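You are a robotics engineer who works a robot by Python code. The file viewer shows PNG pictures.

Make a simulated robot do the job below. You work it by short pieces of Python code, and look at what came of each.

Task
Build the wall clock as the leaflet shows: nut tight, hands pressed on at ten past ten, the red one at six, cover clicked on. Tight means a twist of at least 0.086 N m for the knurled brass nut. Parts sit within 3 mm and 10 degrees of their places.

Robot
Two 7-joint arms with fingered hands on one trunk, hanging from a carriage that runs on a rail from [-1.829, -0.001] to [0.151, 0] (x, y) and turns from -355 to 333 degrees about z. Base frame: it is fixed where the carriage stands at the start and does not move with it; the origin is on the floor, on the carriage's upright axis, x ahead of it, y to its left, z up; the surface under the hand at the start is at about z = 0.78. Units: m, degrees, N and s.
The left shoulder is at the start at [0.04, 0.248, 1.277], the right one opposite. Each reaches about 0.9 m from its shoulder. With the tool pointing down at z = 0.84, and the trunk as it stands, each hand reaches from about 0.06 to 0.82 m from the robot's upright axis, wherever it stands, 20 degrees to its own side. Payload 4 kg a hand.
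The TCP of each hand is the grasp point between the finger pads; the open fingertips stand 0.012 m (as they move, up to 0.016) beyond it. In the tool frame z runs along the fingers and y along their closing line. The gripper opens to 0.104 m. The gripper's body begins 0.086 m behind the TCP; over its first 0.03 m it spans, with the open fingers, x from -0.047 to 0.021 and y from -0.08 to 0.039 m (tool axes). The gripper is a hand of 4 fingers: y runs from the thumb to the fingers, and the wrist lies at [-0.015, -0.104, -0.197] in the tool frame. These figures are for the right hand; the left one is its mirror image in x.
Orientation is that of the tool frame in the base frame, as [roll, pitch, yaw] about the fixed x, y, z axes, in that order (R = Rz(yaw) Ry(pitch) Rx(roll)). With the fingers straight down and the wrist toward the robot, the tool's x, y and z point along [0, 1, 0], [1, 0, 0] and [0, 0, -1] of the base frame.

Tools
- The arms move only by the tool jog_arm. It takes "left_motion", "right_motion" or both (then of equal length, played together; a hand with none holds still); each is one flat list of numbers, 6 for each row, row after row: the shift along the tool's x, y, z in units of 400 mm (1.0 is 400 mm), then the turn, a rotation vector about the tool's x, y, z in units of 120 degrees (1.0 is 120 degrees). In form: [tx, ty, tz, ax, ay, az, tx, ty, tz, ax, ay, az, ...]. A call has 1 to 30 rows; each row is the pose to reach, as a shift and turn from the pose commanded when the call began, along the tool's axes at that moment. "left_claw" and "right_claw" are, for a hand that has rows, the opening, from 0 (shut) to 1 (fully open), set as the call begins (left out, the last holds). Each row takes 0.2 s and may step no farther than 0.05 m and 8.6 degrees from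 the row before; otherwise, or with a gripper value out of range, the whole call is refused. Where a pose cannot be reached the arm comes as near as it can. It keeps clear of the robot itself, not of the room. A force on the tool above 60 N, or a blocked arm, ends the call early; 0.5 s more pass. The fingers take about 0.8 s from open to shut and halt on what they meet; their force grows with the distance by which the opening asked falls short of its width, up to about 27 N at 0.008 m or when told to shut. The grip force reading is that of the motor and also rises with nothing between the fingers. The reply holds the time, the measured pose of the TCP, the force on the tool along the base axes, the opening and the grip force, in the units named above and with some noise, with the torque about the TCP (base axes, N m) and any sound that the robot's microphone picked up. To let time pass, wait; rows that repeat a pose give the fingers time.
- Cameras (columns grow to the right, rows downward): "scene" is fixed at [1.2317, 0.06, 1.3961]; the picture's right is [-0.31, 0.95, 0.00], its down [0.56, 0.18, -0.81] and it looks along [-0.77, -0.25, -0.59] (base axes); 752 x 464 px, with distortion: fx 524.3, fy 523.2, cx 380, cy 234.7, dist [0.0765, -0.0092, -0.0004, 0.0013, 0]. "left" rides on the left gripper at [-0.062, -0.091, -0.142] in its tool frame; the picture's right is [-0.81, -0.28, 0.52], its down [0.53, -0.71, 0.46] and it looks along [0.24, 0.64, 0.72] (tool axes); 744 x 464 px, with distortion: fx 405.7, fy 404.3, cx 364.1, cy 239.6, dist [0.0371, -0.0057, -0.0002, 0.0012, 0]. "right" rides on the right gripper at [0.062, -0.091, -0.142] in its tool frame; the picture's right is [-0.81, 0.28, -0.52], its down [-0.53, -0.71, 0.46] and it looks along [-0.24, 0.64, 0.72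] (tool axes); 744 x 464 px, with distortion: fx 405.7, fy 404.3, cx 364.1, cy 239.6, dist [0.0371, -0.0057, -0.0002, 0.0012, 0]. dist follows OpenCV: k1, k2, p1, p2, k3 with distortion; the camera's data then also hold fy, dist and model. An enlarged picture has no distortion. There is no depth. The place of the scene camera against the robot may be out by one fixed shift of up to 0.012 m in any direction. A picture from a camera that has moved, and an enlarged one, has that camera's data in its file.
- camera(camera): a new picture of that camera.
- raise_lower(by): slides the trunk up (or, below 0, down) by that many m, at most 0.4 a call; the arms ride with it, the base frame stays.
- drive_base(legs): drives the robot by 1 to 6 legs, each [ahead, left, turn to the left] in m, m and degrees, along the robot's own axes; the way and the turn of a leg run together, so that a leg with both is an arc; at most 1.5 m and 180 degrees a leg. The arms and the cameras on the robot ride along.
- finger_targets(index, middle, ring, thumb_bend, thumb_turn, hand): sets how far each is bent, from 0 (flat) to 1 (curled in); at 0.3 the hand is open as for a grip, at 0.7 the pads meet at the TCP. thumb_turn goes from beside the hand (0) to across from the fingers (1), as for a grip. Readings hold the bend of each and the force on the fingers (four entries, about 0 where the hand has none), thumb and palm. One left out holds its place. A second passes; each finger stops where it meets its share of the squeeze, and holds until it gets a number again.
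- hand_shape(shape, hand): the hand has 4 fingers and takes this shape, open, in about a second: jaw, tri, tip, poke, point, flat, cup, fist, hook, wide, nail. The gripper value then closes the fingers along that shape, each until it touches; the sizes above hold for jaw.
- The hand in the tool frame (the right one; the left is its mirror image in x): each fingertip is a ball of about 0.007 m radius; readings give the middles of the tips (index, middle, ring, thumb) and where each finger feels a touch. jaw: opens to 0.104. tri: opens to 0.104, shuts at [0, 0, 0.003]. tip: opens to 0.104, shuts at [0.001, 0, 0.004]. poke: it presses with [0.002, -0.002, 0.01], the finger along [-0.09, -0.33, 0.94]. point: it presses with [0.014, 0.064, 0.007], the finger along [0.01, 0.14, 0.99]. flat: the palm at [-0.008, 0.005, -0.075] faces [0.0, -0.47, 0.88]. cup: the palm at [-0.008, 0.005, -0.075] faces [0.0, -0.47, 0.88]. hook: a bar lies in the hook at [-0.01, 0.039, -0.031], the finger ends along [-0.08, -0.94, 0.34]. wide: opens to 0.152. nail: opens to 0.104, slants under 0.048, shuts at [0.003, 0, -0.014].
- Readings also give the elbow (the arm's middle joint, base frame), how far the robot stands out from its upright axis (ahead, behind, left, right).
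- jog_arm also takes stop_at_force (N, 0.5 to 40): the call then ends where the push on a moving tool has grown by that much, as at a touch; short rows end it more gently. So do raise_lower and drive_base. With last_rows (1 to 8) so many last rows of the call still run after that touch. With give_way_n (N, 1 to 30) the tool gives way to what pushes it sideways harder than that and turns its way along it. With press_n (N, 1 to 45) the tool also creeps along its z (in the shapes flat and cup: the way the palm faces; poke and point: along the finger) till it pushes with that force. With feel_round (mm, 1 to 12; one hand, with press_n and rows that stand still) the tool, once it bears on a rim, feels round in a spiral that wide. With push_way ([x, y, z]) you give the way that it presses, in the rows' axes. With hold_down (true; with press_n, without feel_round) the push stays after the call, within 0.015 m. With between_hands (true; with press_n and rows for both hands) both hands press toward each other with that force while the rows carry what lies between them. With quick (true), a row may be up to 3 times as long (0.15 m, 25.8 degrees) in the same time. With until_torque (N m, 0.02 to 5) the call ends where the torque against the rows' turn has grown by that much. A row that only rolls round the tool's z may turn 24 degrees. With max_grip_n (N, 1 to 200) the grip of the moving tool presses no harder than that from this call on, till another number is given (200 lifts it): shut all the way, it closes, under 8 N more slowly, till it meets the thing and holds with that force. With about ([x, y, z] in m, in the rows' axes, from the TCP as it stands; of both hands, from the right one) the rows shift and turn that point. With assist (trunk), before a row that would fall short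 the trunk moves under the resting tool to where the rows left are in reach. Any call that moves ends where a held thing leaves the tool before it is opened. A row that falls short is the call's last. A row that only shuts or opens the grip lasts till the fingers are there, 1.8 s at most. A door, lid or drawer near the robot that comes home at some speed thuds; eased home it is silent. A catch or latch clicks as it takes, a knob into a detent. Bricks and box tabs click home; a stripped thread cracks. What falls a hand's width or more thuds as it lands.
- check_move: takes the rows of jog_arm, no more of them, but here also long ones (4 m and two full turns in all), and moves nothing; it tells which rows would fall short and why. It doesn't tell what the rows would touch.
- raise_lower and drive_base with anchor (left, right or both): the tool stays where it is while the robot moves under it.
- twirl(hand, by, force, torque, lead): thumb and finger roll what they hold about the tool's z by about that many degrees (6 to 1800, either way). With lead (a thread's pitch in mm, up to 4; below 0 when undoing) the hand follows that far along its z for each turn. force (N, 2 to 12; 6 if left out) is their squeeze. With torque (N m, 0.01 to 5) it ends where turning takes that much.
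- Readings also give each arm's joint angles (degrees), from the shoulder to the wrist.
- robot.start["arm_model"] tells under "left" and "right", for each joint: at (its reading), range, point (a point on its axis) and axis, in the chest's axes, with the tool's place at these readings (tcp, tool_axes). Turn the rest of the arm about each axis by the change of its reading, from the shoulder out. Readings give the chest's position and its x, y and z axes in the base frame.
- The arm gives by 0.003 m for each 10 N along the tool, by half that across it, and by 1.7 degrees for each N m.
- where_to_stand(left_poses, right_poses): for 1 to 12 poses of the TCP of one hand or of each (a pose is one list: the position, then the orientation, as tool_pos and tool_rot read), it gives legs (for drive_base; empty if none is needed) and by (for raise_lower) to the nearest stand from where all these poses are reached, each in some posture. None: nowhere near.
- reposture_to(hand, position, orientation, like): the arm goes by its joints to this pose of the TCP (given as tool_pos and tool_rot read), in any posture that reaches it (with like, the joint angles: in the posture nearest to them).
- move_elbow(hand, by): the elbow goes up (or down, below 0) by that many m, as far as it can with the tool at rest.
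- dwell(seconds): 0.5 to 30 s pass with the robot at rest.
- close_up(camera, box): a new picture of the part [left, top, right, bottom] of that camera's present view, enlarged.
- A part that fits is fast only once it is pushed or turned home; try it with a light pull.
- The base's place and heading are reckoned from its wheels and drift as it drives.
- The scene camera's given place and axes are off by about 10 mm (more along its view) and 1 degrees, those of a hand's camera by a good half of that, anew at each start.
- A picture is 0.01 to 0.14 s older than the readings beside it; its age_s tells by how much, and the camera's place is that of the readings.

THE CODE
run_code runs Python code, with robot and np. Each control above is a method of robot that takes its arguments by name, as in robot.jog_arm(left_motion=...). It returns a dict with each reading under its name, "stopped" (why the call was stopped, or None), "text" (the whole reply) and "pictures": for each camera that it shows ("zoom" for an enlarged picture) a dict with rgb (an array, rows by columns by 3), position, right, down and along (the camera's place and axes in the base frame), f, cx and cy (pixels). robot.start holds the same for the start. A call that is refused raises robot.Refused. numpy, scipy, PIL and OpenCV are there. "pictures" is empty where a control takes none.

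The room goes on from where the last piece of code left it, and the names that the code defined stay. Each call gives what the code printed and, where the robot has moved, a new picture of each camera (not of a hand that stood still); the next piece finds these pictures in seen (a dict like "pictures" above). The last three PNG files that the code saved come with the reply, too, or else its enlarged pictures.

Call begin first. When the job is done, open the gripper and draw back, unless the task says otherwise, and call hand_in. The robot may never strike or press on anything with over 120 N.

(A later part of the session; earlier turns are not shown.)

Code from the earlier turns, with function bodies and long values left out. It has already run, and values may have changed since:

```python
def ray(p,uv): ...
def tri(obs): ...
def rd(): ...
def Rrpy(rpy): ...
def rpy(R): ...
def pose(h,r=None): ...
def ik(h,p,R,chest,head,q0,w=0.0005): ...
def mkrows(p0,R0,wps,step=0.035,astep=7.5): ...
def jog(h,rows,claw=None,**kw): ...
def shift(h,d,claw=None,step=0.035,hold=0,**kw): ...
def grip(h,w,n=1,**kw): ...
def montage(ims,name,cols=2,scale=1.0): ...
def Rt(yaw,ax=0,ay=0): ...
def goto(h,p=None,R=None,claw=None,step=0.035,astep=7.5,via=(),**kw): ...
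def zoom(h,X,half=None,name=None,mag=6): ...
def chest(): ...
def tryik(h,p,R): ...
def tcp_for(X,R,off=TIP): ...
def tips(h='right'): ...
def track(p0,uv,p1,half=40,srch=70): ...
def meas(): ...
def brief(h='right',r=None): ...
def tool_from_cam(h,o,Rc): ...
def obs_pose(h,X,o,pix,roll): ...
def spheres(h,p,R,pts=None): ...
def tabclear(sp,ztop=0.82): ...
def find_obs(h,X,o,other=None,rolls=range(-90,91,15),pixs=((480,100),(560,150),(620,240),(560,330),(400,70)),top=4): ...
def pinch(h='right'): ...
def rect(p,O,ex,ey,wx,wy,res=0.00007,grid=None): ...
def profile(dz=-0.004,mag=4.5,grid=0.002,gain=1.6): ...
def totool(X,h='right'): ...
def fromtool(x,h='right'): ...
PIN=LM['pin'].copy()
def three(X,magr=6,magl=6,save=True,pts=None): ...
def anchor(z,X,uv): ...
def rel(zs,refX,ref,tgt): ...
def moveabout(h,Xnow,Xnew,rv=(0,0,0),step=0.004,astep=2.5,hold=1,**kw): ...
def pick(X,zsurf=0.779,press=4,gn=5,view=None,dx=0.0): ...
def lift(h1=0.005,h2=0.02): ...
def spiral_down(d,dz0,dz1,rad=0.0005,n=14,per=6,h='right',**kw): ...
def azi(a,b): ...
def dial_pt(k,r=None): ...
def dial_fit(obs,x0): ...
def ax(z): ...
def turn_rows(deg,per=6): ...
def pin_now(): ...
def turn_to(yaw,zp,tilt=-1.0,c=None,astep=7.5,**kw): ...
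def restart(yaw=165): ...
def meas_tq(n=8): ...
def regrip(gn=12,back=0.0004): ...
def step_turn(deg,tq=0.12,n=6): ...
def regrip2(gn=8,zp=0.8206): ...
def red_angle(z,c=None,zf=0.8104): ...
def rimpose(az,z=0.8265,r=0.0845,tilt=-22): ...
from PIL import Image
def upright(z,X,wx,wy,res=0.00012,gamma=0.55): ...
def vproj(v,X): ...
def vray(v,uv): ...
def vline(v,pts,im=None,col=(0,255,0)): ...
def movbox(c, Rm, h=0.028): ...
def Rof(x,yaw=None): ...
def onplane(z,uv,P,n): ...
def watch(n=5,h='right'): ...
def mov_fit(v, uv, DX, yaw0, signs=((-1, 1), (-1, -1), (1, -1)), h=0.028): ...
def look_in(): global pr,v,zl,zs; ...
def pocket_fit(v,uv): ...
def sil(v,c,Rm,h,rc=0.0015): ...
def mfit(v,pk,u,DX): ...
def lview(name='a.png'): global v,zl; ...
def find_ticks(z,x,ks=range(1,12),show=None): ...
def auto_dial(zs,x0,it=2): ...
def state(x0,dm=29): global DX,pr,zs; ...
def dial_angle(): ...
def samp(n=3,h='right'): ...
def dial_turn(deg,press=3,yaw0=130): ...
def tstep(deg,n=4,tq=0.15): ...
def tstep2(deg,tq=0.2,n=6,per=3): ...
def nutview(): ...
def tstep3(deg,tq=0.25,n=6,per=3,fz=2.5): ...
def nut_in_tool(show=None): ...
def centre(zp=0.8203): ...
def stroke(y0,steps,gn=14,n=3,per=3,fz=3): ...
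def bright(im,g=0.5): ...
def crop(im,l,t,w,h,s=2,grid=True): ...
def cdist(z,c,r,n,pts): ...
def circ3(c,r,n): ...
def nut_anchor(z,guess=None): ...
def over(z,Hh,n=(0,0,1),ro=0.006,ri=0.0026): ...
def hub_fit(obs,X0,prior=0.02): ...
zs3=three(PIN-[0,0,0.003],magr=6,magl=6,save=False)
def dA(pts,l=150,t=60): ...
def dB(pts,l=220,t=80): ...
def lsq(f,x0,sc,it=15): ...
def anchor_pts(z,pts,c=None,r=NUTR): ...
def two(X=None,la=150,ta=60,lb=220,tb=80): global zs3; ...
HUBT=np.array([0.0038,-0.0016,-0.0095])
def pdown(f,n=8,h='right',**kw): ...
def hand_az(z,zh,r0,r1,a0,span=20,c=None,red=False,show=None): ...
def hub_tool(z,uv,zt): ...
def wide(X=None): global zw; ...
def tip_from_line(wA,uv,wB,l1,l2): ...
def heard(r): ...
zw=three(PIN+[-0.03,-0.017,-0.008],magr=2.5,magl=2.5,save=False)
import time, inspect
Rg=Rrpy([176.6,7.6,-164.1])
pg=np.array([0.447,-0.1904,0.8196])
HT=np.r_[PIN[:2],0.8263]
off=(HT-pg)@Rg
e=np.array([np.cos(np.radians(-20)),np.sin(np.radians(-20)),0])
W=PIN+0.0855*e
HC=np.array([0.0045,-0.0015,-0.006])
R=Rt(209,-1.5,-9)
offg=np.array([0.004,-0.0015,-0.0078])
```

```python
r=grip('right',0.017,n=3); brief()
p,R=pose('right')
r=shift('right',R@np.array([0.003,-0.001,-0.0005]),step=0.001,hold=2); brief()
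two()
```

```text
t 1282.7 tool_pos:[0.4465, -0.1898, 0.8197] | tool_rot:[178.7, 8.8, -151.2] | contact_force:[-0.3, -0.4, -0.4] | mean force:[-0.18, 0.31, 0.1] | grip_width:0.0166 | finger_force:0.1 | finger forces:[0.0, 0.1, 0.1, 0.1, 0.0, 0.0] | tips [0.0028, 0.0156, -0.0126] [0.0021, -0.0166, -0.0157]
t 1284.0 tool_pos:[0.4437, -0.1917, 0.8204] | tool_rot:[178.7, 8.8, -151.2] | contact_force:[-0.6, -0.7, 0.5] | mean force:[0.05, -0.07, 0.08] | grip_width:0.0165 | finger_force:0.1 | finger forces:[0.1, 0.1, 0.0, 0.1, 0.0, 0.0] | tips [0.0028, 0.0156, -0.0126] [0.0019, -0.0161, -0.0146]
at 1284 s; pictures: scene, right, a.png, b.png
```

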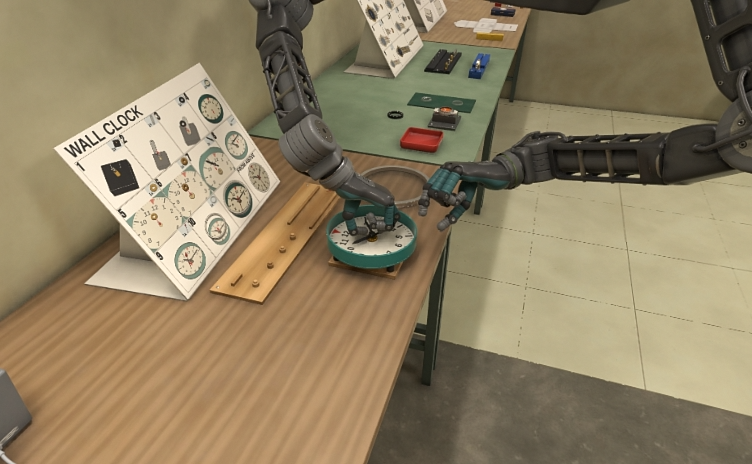

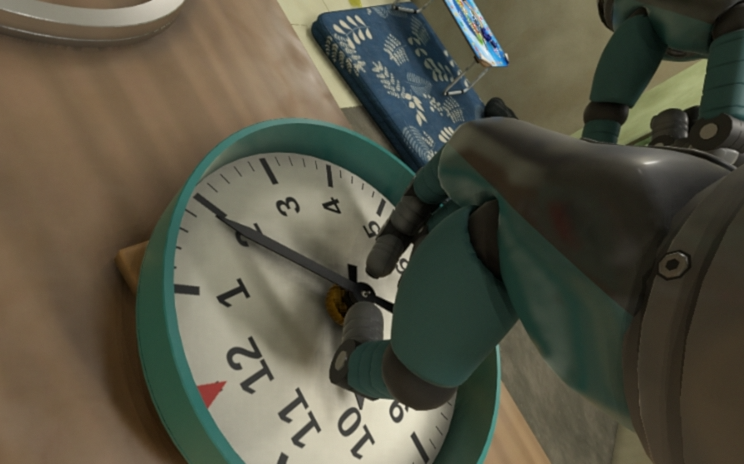

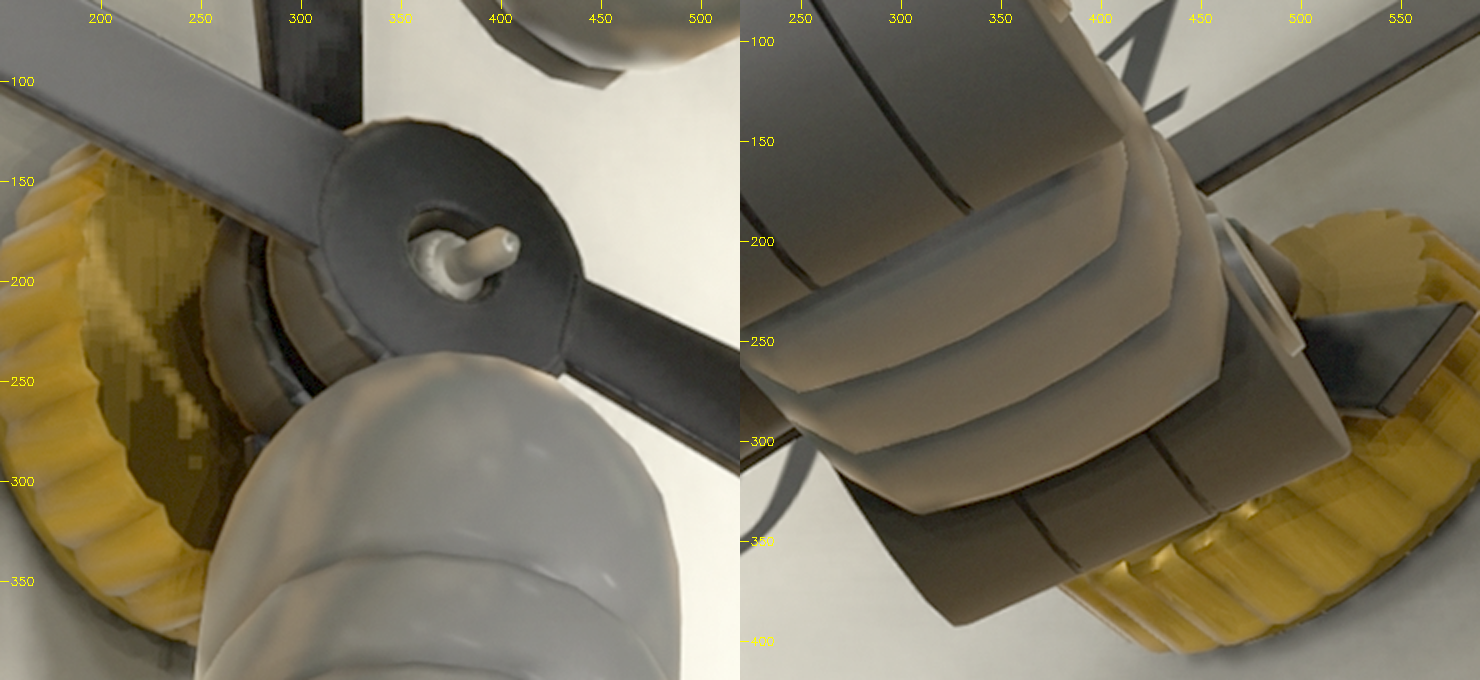

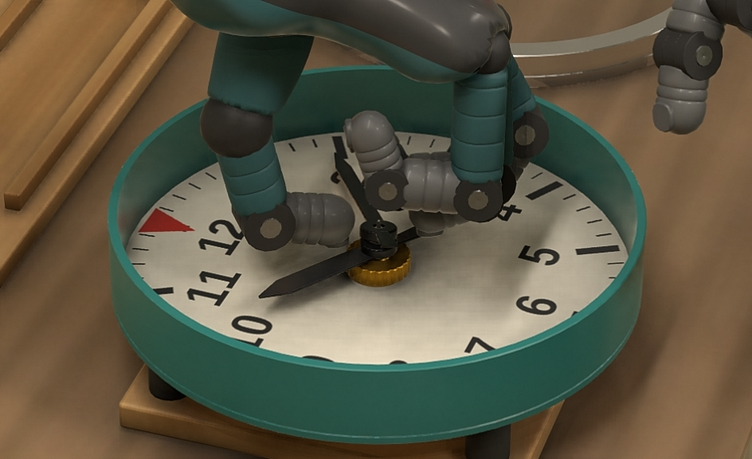

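```python
r=grip('right',0,n=4,max_grip_n=6); brief()
samp(2)
two()
```

```text
t 1285.9 tool_pos:[0.4433, -0.1912, 0.8206] | tool_rot:[178.7, 8.8, -151.2] | contact_force:[-1.8, 1.1, 0.3] | mean force:[-0.62, 0.65, 0.55] | grip_width:0.0056 | finger_force:5.6 | finger forces:[6.0, 0.1, 0.1, 0.0, 4.1, 0.1] | touch:[[0.0031, 0.0037, -0.0081], None, None, [0.001, -0.0077, -0.0076]] | tips [0.0048, 0.0095, -0.0127] [0.0034, -0.0138, -0.0144]
   1286.4 [-1.07, 1.19, 0.99] [-0.01, -0.01, -0.01] [5.9, 0.1, 0.0, 0.0, 4.1, 0.0] [[0.0048, 0.0037, -0.0078], None, None, [0.0009, -0.0082, -0.0078]] [0.4433, -0.1912, 0.8206]
   1286.9 [-0.94, 1.29, 1.4] [0.01, -0.01, 0.0] [6.0, 0.0, 0.0, 0.0, 4.3, 0.0] [[0.0043, 0.0042, -0.0085], None, None, [0.001, -0.0068, -0.008]] [0.4433, -0.1912, 0.8206]
at 1287 s; pictures: scene, right, a.png, b.png
```

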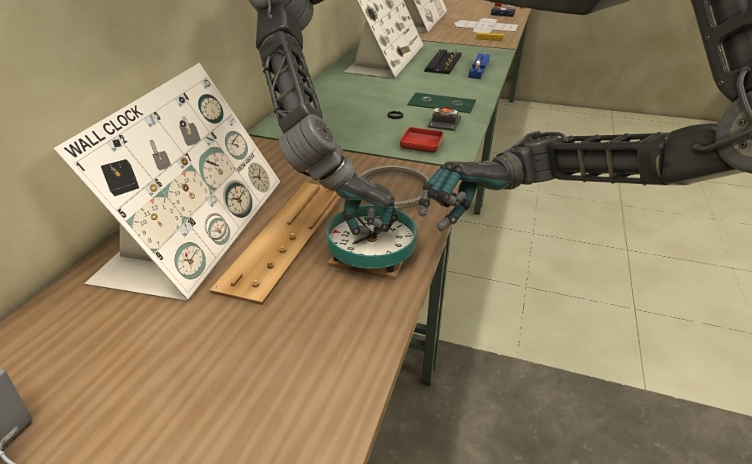

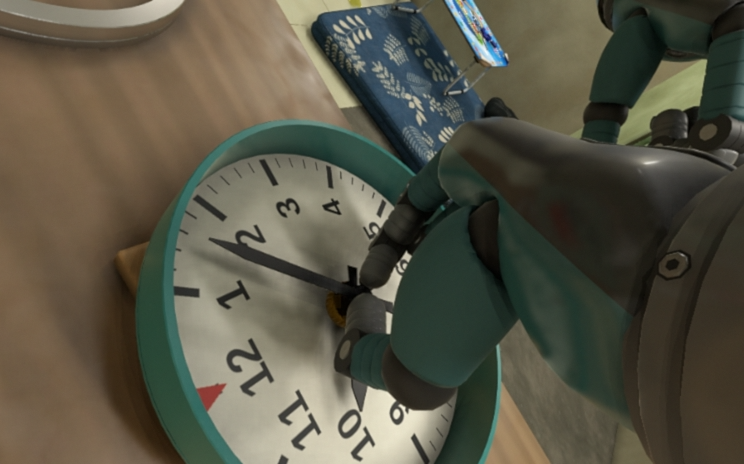

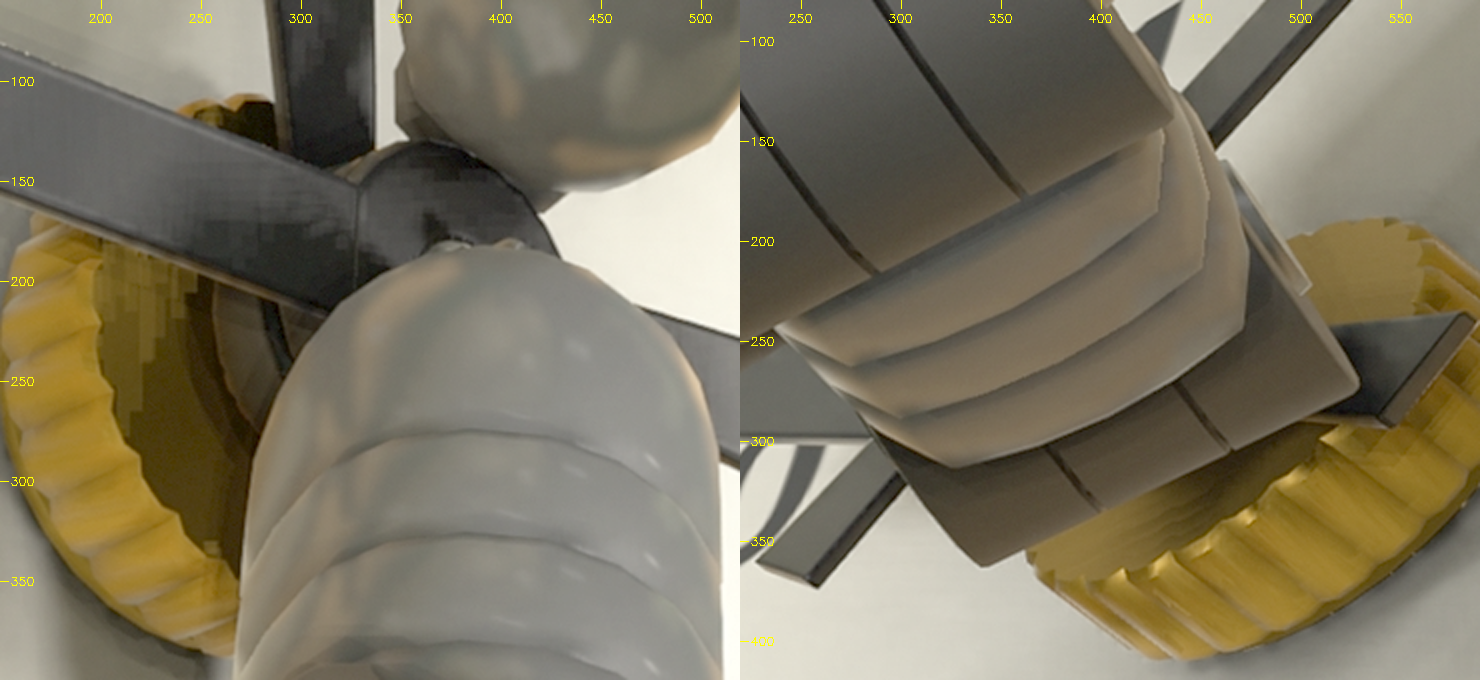

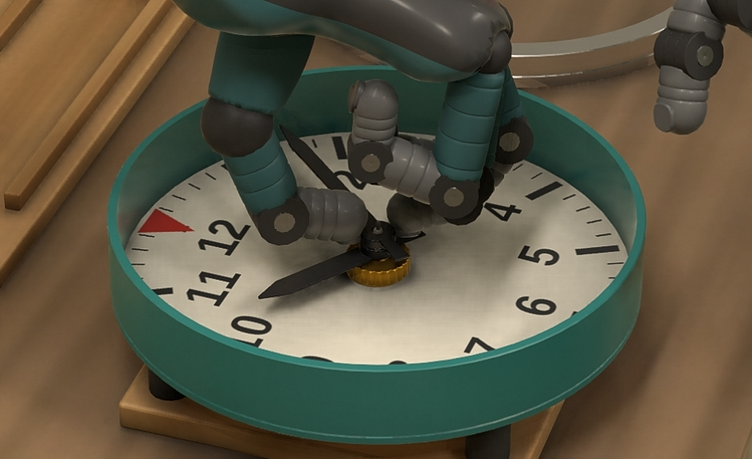

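```python
r=shift('right',(-0.0003,0.0004,0.003),step=0.0005,hold=1); brief()
if not r['stopped']:
    r=shift('right',(0,0,0.006),step=0.001,hold=1); brief()
two(); wide()
```

```text
t 1288.6 tool_pos:[0.4442, -0.1912, 0.8224] | tool_rot:[178.7, 8.8, -151.2] | contact_force:[-0.3, 0.3, -0.8] | grip_width:0.0049 | finger_force:6.3 | finger forces:[4.7, 0.0, 0.0, 0.0, 4.4, 0.1] | touch:[[0.0038, 0.0035, -0.0074], None, None, [0.0012, -0.0077, -0.0081]] | tips [0.0048, 0.0095, -0.0127] [0.0034, -0.0138, -0.0144]
t 1290.3 tool_pos:[0.4432, -0.1923, 0.8279] | tool_rot:[178.7, 8.8, -151.2] | contact_force:[-0.1, 0.5, 0.1] | grip_width:0.0048 | finger_force:5.6 | finger forces:[4.6, 0.0, 0.0, 0.2, 4.7, 0.0] | touch:[[0.0041, 0.0043, -0.0078], None, None, [0.0006, -0.0076, -0.0077]] | tips [0.0036, 0.0084, -0.0128] [0.0034, -0.0138, -0.0144]
at 1290 s; pictures: scene, right, a.png, b.png, c.png
```

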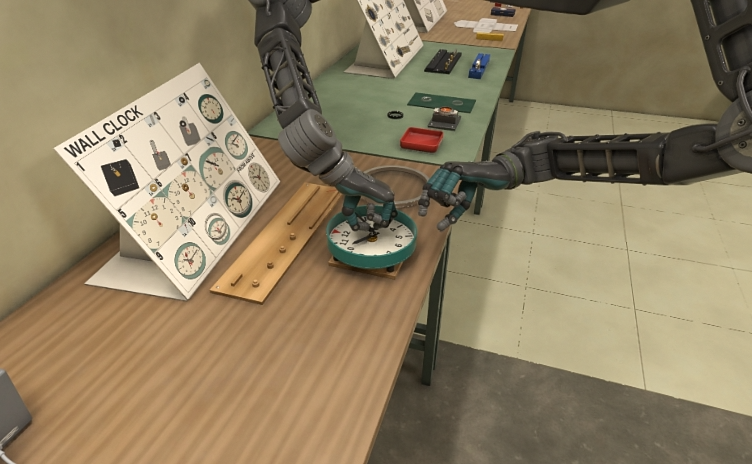

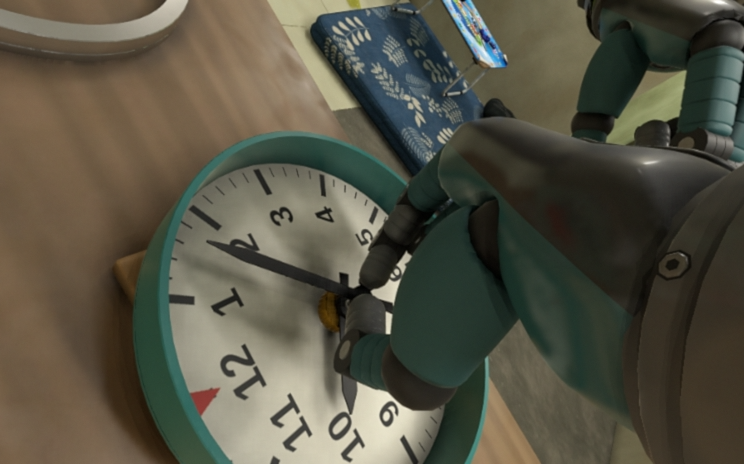

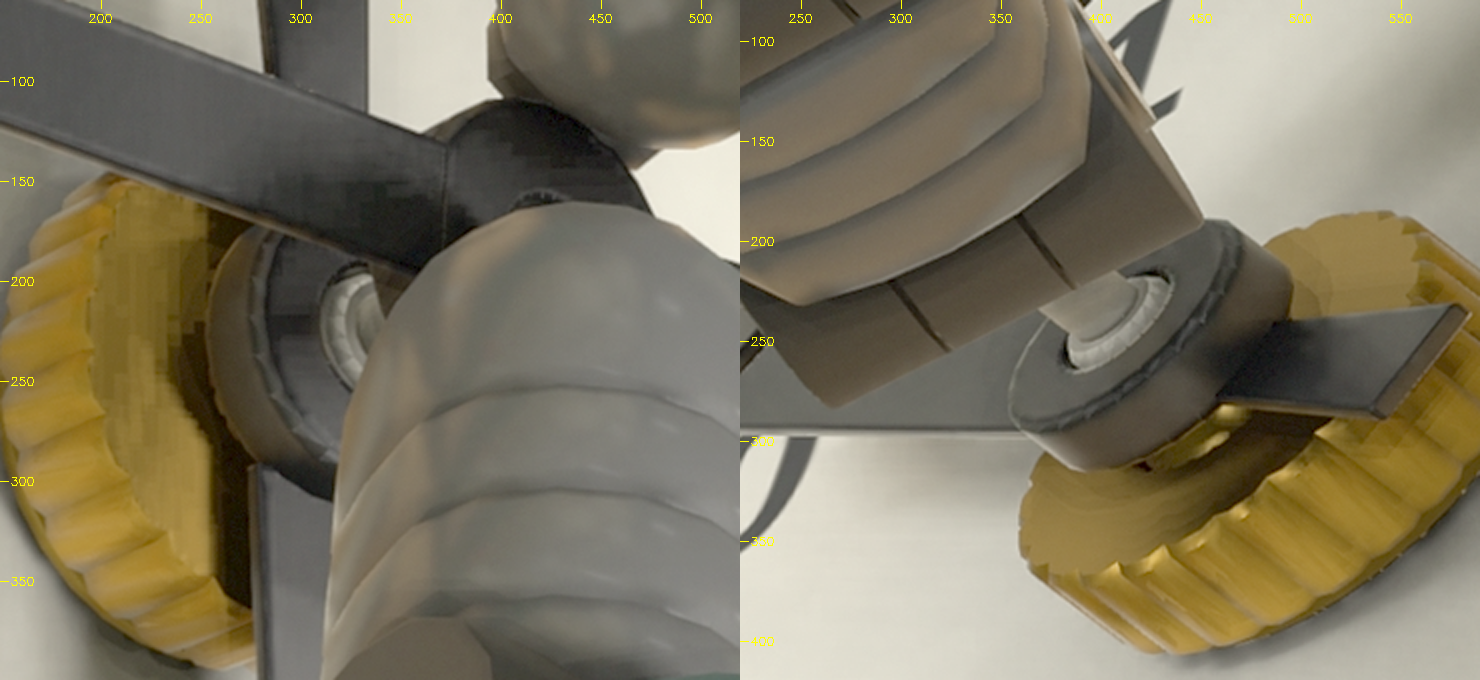

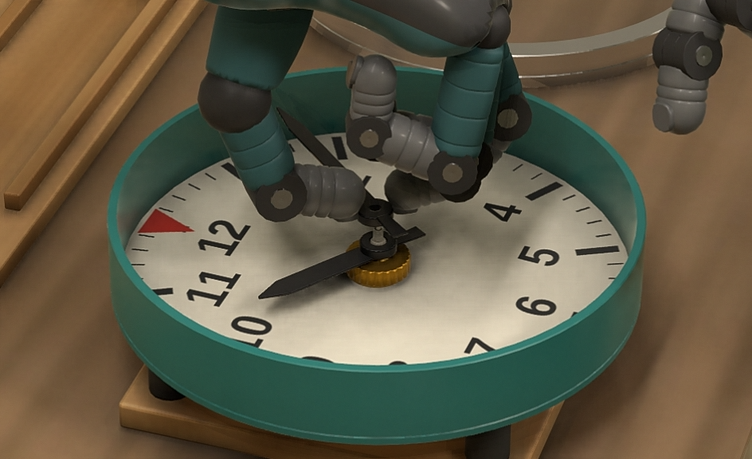

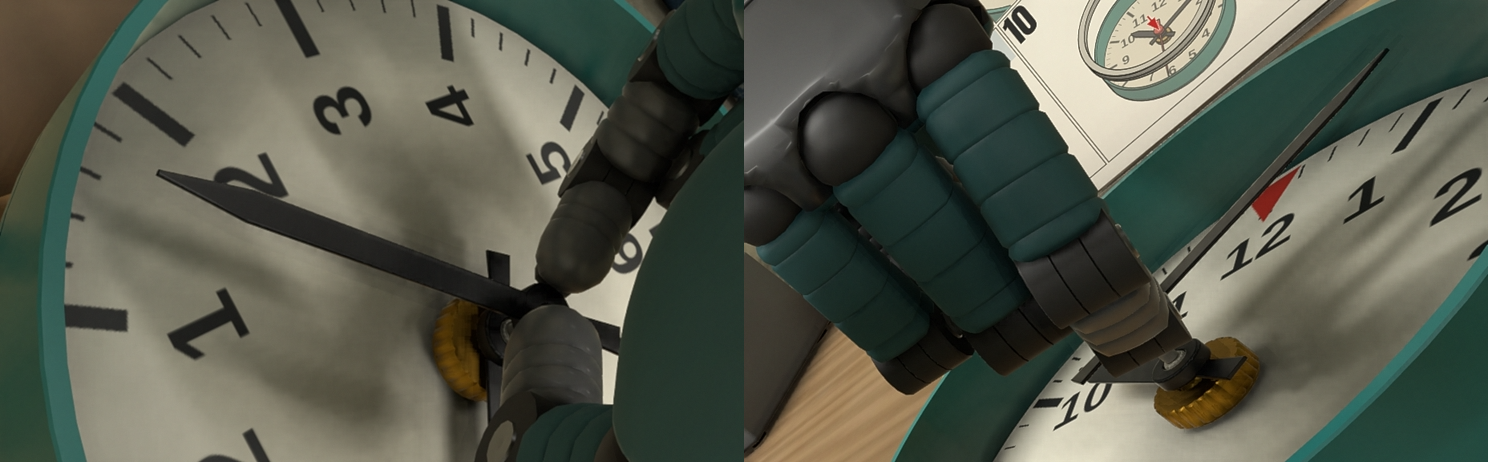

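```python
X,res=tri([(zw[0],(158,172)),(zw[1],(1389-744,47)),(zs3[2],(279,108))]); print(X,res,totool(X))
X2,res=tri([(zw[0],(158,172)),(zw[1],(1389-744,47))]); print(X2,res,totool(X2))
r=shift('right',(0,0,0.035),step=0.008,hold=1); brief()
wide()
```

```text
[ 0.3917 -0.246   0.8327] [0.00032135591139579304, 0.0009293731551214016, 0.0011087298820943983] [ 0.0694 -0.0219 -0.0161]
[ 0.3915 -0.2463  0.8335] [0.00011282285117095158, 0.00011282285117095483] [ 0.0696 -0.0221 -0.0169]
t 1291.7 tool_pos:[0.4442, -0.1919, 0.8644] | tool_rot:[178.7, 8.8, -151.2] | contact_force:[-0.6, 0.7, -0.9] | grip_width:0.0048 | finger_force:5.9 | finger forces:[4.9, 0.0, 0.1, 0.0, 5.0, 0.1] | touch:[[0.0047, 0.0048, -0.0065], None, None, [0.0035, -0.0082, -0.0071]] | tips [0.0036, 0.0084, -0.0128] [0.0038, -0.0138, -0.0153]
at 1292 s; pictures: scene, right, c.png
```

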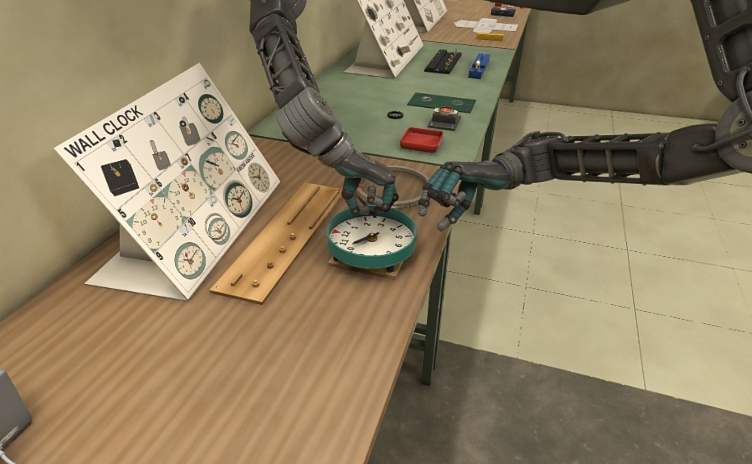

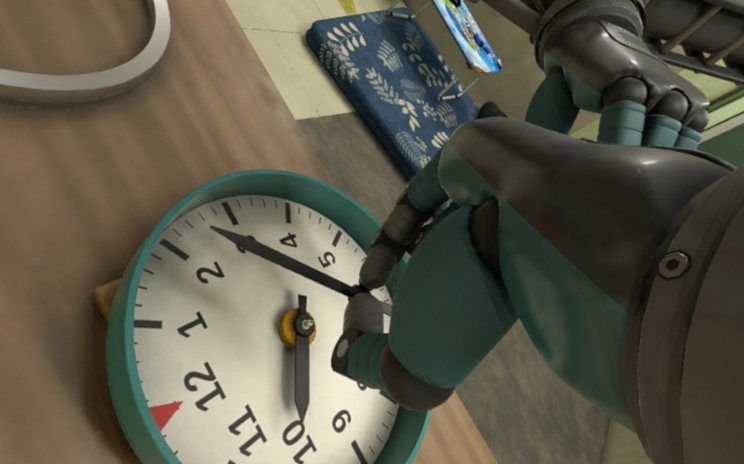

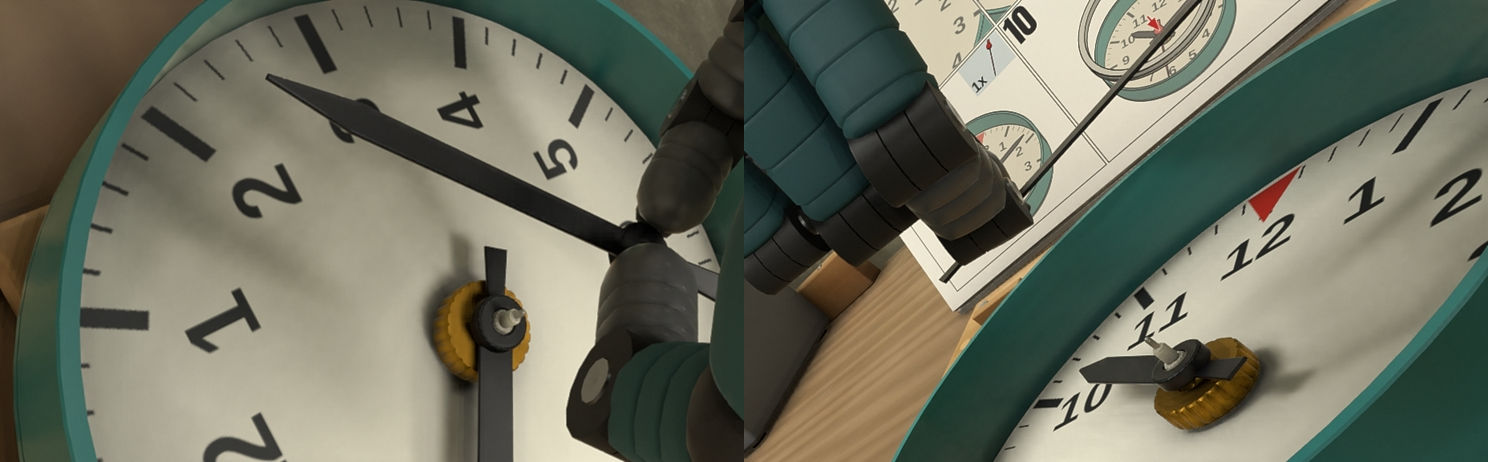

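```python
pl,Rl=pose('left'); print(zw[1]['position'])
for roll in (20,40,60):
    pL,RL=obs_pose('left',(0.555,-0.235,0.84),(0.56,0.12,0.93),(480,200),roll)
    print(roll,pL,rpy(RL)); tryik('left',pL,RL)
tryik('left',pl+[0.05,0.09,0],Rl)
```

```text
[ 0.3096 -0.0038  0.9194]
20 [ 0.6238 -0.0315  0.8628] [142.0824  11.6326   5.077 ]
left [  76.   56. -144.  100.  -97.  -45.  169.] 0.0137 10.7 elbow [0.5938 0.3263 1.276 ] wrist [0.5903 0.1623 0.9636]
40 [ 0.6294 -0.0375  0.8863] [140.9434  -7.715    0.0756]
left [  79.   56. -144.   97. -113.  -46.  169.] 0.0021 1.7 elbow [0.5946 0.3297 1.2864] wrist [0.6244 0.1668 0.9749]
60 [ 0.6263 -0.0435  0.9103] [141.5391 -27.0876  -5.067 ]
left [  62.   67. -118.  102. -132.  -35.  160.] 0.0 0.0 elbow [0.5573 0.3832 1.2654] wrist [0.6171 0.1625 0.9968]
left [  37.   63. -119.  122.  -77.  -77.  106.] 0.0 0.0 elbow [0.5212 0.3898 1.2023] wrist [0.3729 0.1671 0.9724]
at 1292 s; pictures: none, as the robot has not moved
```

```python
LOBS=(pl.copy(),Rl.copy())
goto('left',pl+[0.0,0.09,0.01],Rl,step=0.025)
HC=np.array([0.004,-0.0017,-0.0062])
R1=Rt(165,-1.5,-9)
r=goto('right',tcp_for((0.53,-0.225,0.885),Rt(180,-1.5,-9),HC),Rt(180,-1.5,-9),step=0.012,astep=4); brief()
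r=goto('right',tcp_for((0.595,-0.25,0.885),Rt(155,-1.5,-9),HC),Rt(155,-1.5,-9),step=0.012,astep=4); brief()
def blade(X=None,mag=2.5):
    global zw
    X=fromtool((0.03,0,0.012)) if X is None else X
    zw=[zoom('right',X,mag=2),zoom('left',X,mag=3.5),zoom('scene',X,mag=5)]
    montage([zw[0]['rgb'],zw[1]['rgb']],'c.png'); Image.fromarray(zw[2]['rgb']).save('b.png')
blade()
```

```text
t 1295.2 tool_pos:[0.5344, -0.224, 0.8797] | tool_rot:[178.0, 8.9, -179.7] | contact_force:[0.5, -0.3, 0.1] | grip_width:0.0048 | finger_force:6.1 | finger forces:[4.8, 0.1, 0.0, 0.1, 4.9, 0.1] | touch:[[0.0055, 0.0041, -0.0073], None, None, [0.0033, -0.0082, -0.0079]] | tips [0.0036, 0.0084, -0.0128] [0.0038, -0.0138, -0.0153]
t 1297.1 tool_pos:[0.6013, -0.2499, 0.8798] | tool_rot:[178.6, 9.4, 154.7] | contact_force:[-0.3, -0.4, -0.5] | grip_width:0.0048 | finger_force:6.3 | finger forces:[4.6, 0.1, 0.0, 0.0, 4.8, 0.0] | touch:[[0.0052, 0.0043, -0.0072], None, None, [0.0035, -0.008, -0.0083]] | tips [0.0036, 0.0084, -0.0128] [0.0038, -0.0138, -0.0153]
at 1297 s; pictures: scene, right, left, c.png, b.png
```

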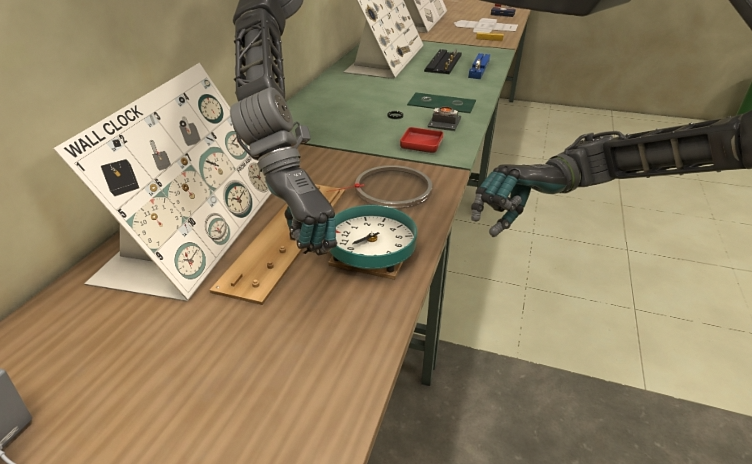

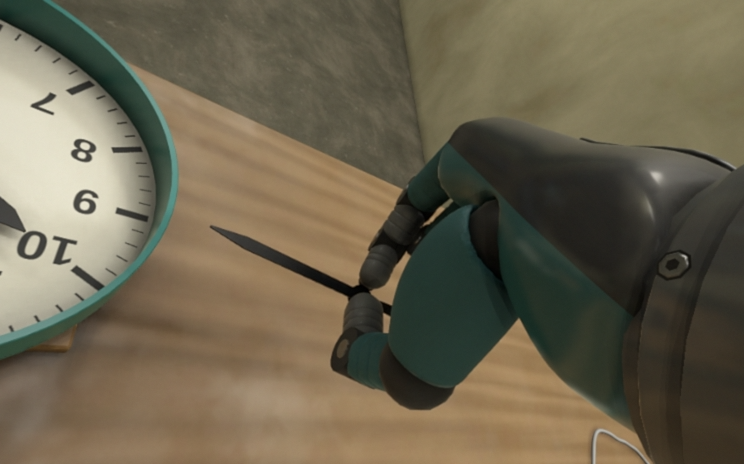

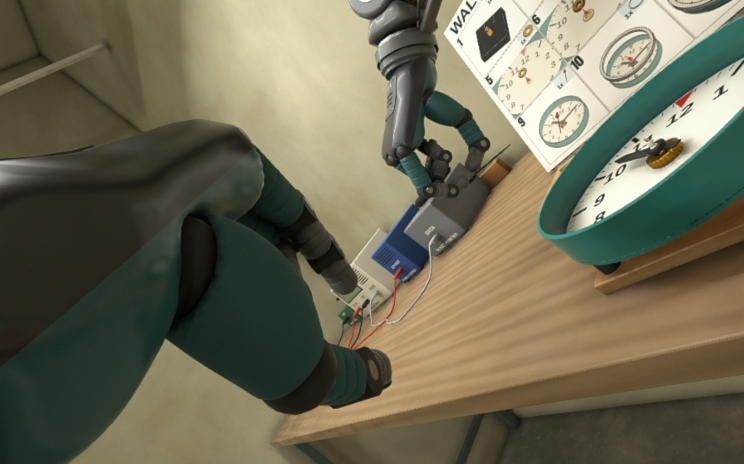

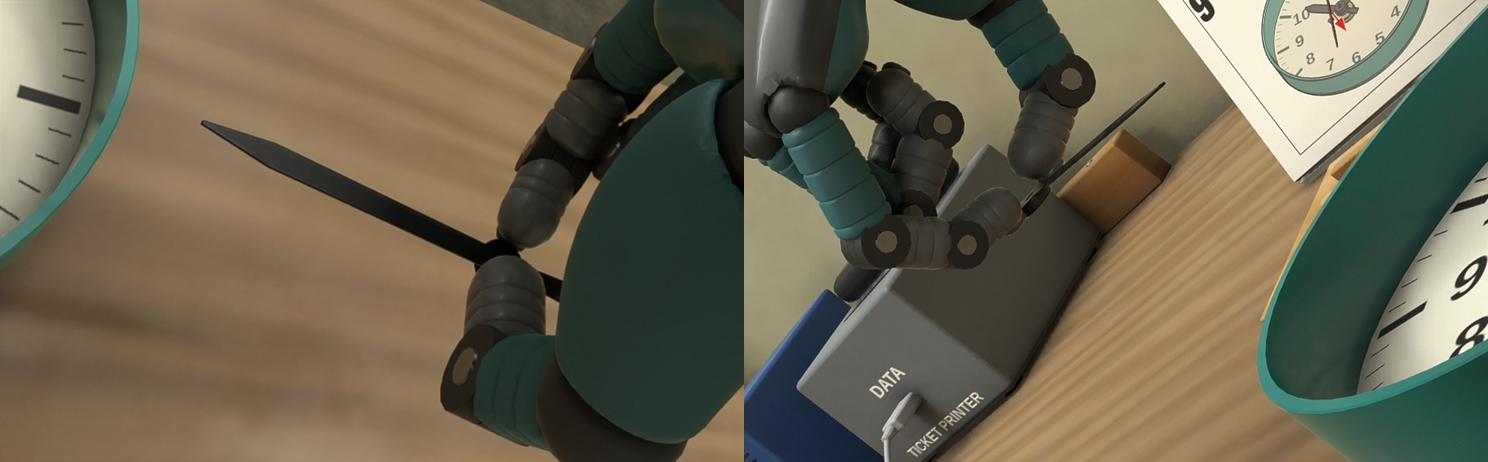

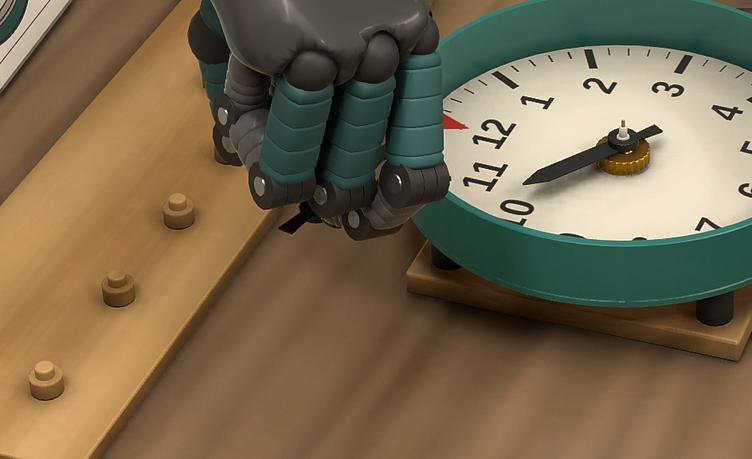

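```python
X,res=tri([(zw[0],(202,122)),(zw[1],(1164-744,83))]); print(X,res,totool(X))
HC=np.array([0.0043,-0.0019,-0.0062])
def tip_by_len(z,uv,L=0.0695,H=None):
    o,d=ray(z,uv); H=fromtool(HC) if H is None else H
    b=np.dot(o-H,d); c=np.dot(o-H,o-H)-L*L; D=b*b-c
    if D<0: return [o-d*b]
    return [o+d*(-b+s*np.sqrt(D)) for s in (-1,1)]
for t in tip_by_len(zw[0],(202,122)): print(totool(t))
v=totool(X)-HC; print(np.linalg.norm(v),'az',np.degrees(np.arctan2(v[1],v[0])),'pivot',np.degrees(np.arctan2(v[2],v[0])))
Image.fromarray(zoom('left',fromtool(HC),mag=6)['rgb']).save('a.png')
```

```text
[ 0.5278 -0.2335  0.8841] [0.00022669786396790973, 0.00022669786396798067] [ 0.0718 -0.0162 -0.0166]
[ 0.0717 -0.0157 -0.0162]
[ 0.0733 -0.0049  0.0011]
0.06973774889713498 az -11.97655372377084 pivot -8.774144057949426
at 1297 s; pictures: a.png
```

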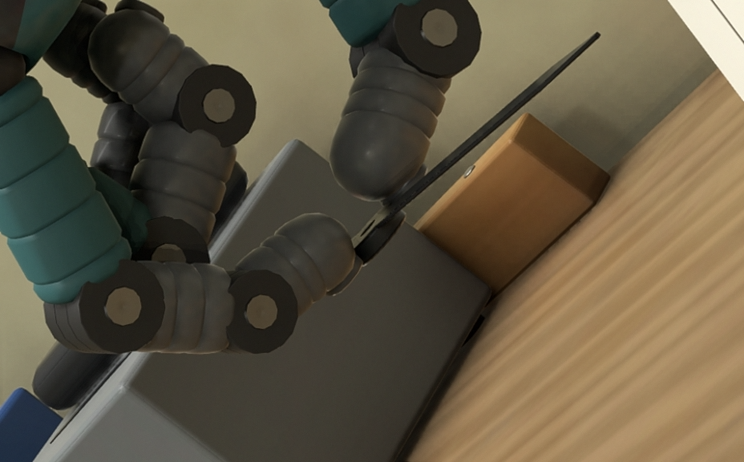

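```python
print(rd()['left_fingertips'])
vb=totool(X)-(HC+[0,0,-0.0013]); vb/=np.linalg.norm(vb)
nb=np.array([0,0,1.]); nb-=vb*nb.dot(vb); nb/=np.linalg.norm(nb)
RLrel=np.array([np.cross(nb,-vb),nb,-vb]).T   # left tool axes in right tool frame
PLrel=HC+[0,0,-0.0013]+0.048*vb
LT=np.array([-0.001,0,0.004])
c,hd=chest()
rngR=np.array(robot.start['arm_model']['right']['range']); rngL=np.array(robot.start['arm_model']['left']['range'])
qR0=np.array(rd()['right_joint angles']); qL0=np.array(rd()['left_joint angles'])
def marg(q,rng): return float(np.min(np.minimum(q-rng[:,0],rng[:,1]-q)))
out=[]
t0=time.time()
for H in [(0.58,-0.21,0.88),(0.46,-0.2,0.91)]:
  for yaw in (0,30,60,90,120,150,180,210):
    for ay in (35,55,75):
        R=Rt(yaw,0,ay); p=tcp_for(H,R,HC)
        qr,e,ea,ptr=ik('right',p,R,c,hd,qR0)
        if e>0.002 or ea>1: continue
        RL=R@RLrel; pL=p+R@PLrel-RL@LT
        best=None
        for seed in (qL0,np.array([30,30,-60,90,0,-40,0.]),np.array([50,40,-90,80,90,-50,-90.])):
            ql,e2,ea2,ptl=ik('left',pL,RL,c,hd,seed)
            if e2<0.002 and ea2<1 and (best is None or marg(ql,rngL)>marg(best[0],rngL)): best=(ql,ptl)
        if best is None: continue
        ql,ptl=best
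        sr=spheres('right',p,R,ptr); sl=spheres('left',pL,RL,ptl)
        d=min(np.linalg.norm(a-b)-ra-rb for a,ra in sr[3:] for b,rb in sl[3:])
        print(H,yaw,ay,'R',np.round(qr),round(marg(qr,rngR)),'L',np.round(ql),round(marg(ql,rngL)),'gap',round(d,3),'tab',round(tabclear(sr),3))
print(time.time()-t0)
```

```text
[[-0.0001, 0.0219, 0.0041], [0.0091, -0.0043, -0.0468], [0.0245, -0.0071, -0.0557], [-0.0006, -0.0239, 0.0042]]
(0.58, -0.21, 0.88) 0 35 R [ 16.   5. -62.  89. 148.  88. -46.] 16 L [ 63.  30. -85.  80.  80. -70.  87.] 45 gap 0.057 tab 0.044
(0.58, -0.21, 0.88) 0 55 R [ 14.  10. -67.  88. 133.  77. -24.] 31 L [ 56.  32. -81.  97.  50. -77. 103.] 38 gap 0.057 tab 0.031
(0.58, -0.21, 0.88) 0 75 R [  8.   8. -64.  79. 108.  68.   2.] 31 L [  7.   2. -33. 107. -17. -90.  66.] 25 gap 0.057 tab 0.016
(0.58, -0.21, 0.88) 30 35 R [ 17.  19. -62.  99. 161.  64. -66.] 3 L [ 33.  30. -50.  96.  51. -85. 114.] 30 gap 0.057 tab 0.044
(0.58, -0.21, 0.88) 30 55 R [ 16.  25. -66.  97. 144.  47. -37.] 20 L [ 34.  25. -57. 102.  29. -97. 123.] 18 gap 0.057 tab 0.031
(0.58, -0.21, 0.88) 30 75 R [ 12.  23. -65.  87. 107.  36.   5.] 46 L [   7.   -7.  -34.  101.  -33. -102.   91.] 13 gap 0.057 tab 0.016
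(0.58, -0.21, 0.88) 60 35 R [ 19.  26. -57.  98.  11. -41.  76.] 46 L [ 16.  23. -37. 107.  30. -92. 141.] 23 gap 0.057 tab 0.044
(0.58, -0.21, 0.88) 60 55 R [ 43.  36. -92.  92. 150.  18. -26.] 14 L [   6.  -11.  -23.  103.  -21. -108.  114.] 7 gap 0.057 tab 0.031
(0.58, -0.21, 0.88) 60 75 R [  9.  22. -45.  80. 134. -15. -34.] 30 L [  10.  -18.  -30.   90.  -44. -112.  114.] 3 gap 0.057 tab 0.016
(0.58, -0.21, 0.88) 90 35 R [ 39.  31. -73.  86.  68. -30.  23.] 54 L [  75.   34. -112.  112.   53.  -63. -141.] 31 gap 0.057 tab 0.044
(0.58, -0.21, 0.88) 90 55 R [ 35.  28. -66.  74. 113. -32. -14.] 51 L [  84.   18. -115.   99.   75.  -77. -147.] 25 gap 0.057 tab 0.031
(0.58, -0.21, 0.88) 90 75 R [ 29.  18. -54.  56. 132. -50. -31.] 32 L [  78.    4. -110.   77.   83.  -99. -157.] 15 gap 0.057 tab 0.016
(0.58, -0.21, 0.88) 120 35 R [ 52.  21. -81.  65. 111. -48. -30.] 44 L [  61.   27.  -96.  109.   45.  -82. -114.] 33 gap 0.057 tab 0.044
(0.58, -0.21, 0.88) 120 55 R [ 49.  10. -71.  39. 125. -68. -41.] 33 L [  81.   14. -111.   92.  -98.   80.   58.] 35 gap 0.057 tab 0.031
(0.58, -0.21, 0.88) 150 35 R [ 58.  -2. -79.  26. 114. -80. -63.] 21 L [ 60.  16. -95.  98.  49. -90. -85.] 25 gap 0.025 tab 0.044
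(0.46, -0.2, 0.91) 0 35 R [ 11.  20. -72. 113. 147. 101. -41.] 14 L [ 52.  34. -77. 104.  67. -79. 105.] 36 gap 0.057 tab 0.074
(0.46, -0.2, 0.91) 0 55 R [  6.  24. -75. 110. 129.  88. -23.] 27 L [ 44.  29. -73. 116.  39. -93. 114.] 22 gap 0.057 tab 0.061
(0.46, -0.2, 0.91) 0 75 R [ -2.  22. -71. 101. 106.  78.  -1.] 37 L [  -1.    3.  -48.  121.  -26. -101.   74.] 14 gap 0.057 tab 0.046
(0.46, -0.2, 0.91) 30 35 R [ 20.  37. -79. 122. 159.  76. -51.] 5 L [ 20.  28. -48. 117.  40. -95. 126.] 20 gap 0.057 tab 0.074
(0.46, -0.2, 0.91) 30 55 R [ 12.  41. -77. 118. 137.  58. -29.] 26 L [  -6.  -11.  -32.  119.  -24. -109.   88.] 6 gap 0.057 tab 0.061
(0.46, -0.2, 0.91) 30 75 R [  5.  40. -73. 108. 106.  48.   5.] 36 L [  -7.  -13.  -45.  113.  -48. -108.   91.] 7 gap 0.057 tab 0.046
(0.46, -0.2, 0.91) 60 55 R [ 34.  52. -91. 115. 143.  26. -27.] 21 L [  93.   14. -122.  117.   72.  -74. -154.] 18 gap 0.057 tab 0.061
(0.46, -0.2, 0.91) 60 75 R [ 14.  48. -71. 104.  66.  17.  48.] 40 L [  85.    1. -115.  103.   78.  -98. -158.] 14 gap 0.057 tab 0.046
(0.46, -0.2, 0.91) 90 35 R [ 35.  49. -77. 113.  49. -27.  45.] 31 L [  76.   27. -114.  126.   47.  -74. -121.] 18 gap 0.057 tab 0.074
(0.46, -0.2, 0.91) 90 55 R [ 40.  50. -86. 102. 126. -15. -17.] 38 L [  77.   14. -107.  113.   70.  -90. -130.] 25 gap 0.057 tab 0.061
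(0.46, -0.2, 0.91) 90 75 R [ 21.  42. -64.  89. 145. -36. -35.] 19 L [  75.    1. -105.   92.   84. -106. -139.] 9 gap 0.057 tab 0.046
(0.46, -0.2, 0.91) 120 35 R [ 55.  42. -93.  98. 107. -35. -17.] 46 L [  64.   18. -104.  120.   46.  -91.  -94.] 24 gap 0.057 tab 0.074
(0.46, -0.2, 0.91) 120 55 R [ 45.  37. -81.  83. 128. -51. -31.] 36 L [  95.    2. -121.  106.  -87.   70.   78.] 25 gap 0.057 tab 0.061
(0.46, -0.2, 0.91) 120 75 R [ 35.  28. -68.  66. 134. -70. -32.] 30 L [  71.    2.  -98.   84.   91. -104. -118.] 11 gap 0.057 tab 0.046
(0.46, -0.2, 0.91) 150 35 R [ 57.  29. -90.  81. 116. -63. -44.] 48 L [  87.   -1. -119.  109.   71.  -76.  -55.] 22 gap 0.057 tab 0.074
(0.46, -0.2, 0.91) 150 55 R [ 53.  19. -85.  60. 126. -81. -45.] 34 L [ 70.   8. -98.  99.  79. -91. -80.] 24 gap 0.057 tab 0.061
(0.46, -0.2, 0.91) 150 75 R [  49.    4.  -77.   28.  128. -103.  -46.] 12 L [  87.    0. -116.   81.  -60.   80.   78.] 23 gap 0.031 tab 0.046
(0.46, -0.2, 0.91) 180 35 R [ 63.  14. -96.  65. 119. -84. -64.] 31 L [  69.   -0. -103.   95.   66.  -92.  -41.] 23 gap 0.01 tab 0.074
(0.46, -0.2, 0.91) 180 55 R [  58.   -3.  -94.   32.  121. -105.  -66.] 10 L [ 70.   8. -96.  93.  82. -85. -56.] 30 gap -0.023 tab 0.061
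(0.46, -0.2, 0.91) 210 35 R [  66.    0. -104.   54.  114.  -99.  -84.] 16 L [  69.   -3. -100.   83.   73.  -92.  -22.] 20 gap -0.074 tab 0.074
19.6297390460968
at 1297 s; pictures: none, as the robot has not moved
```

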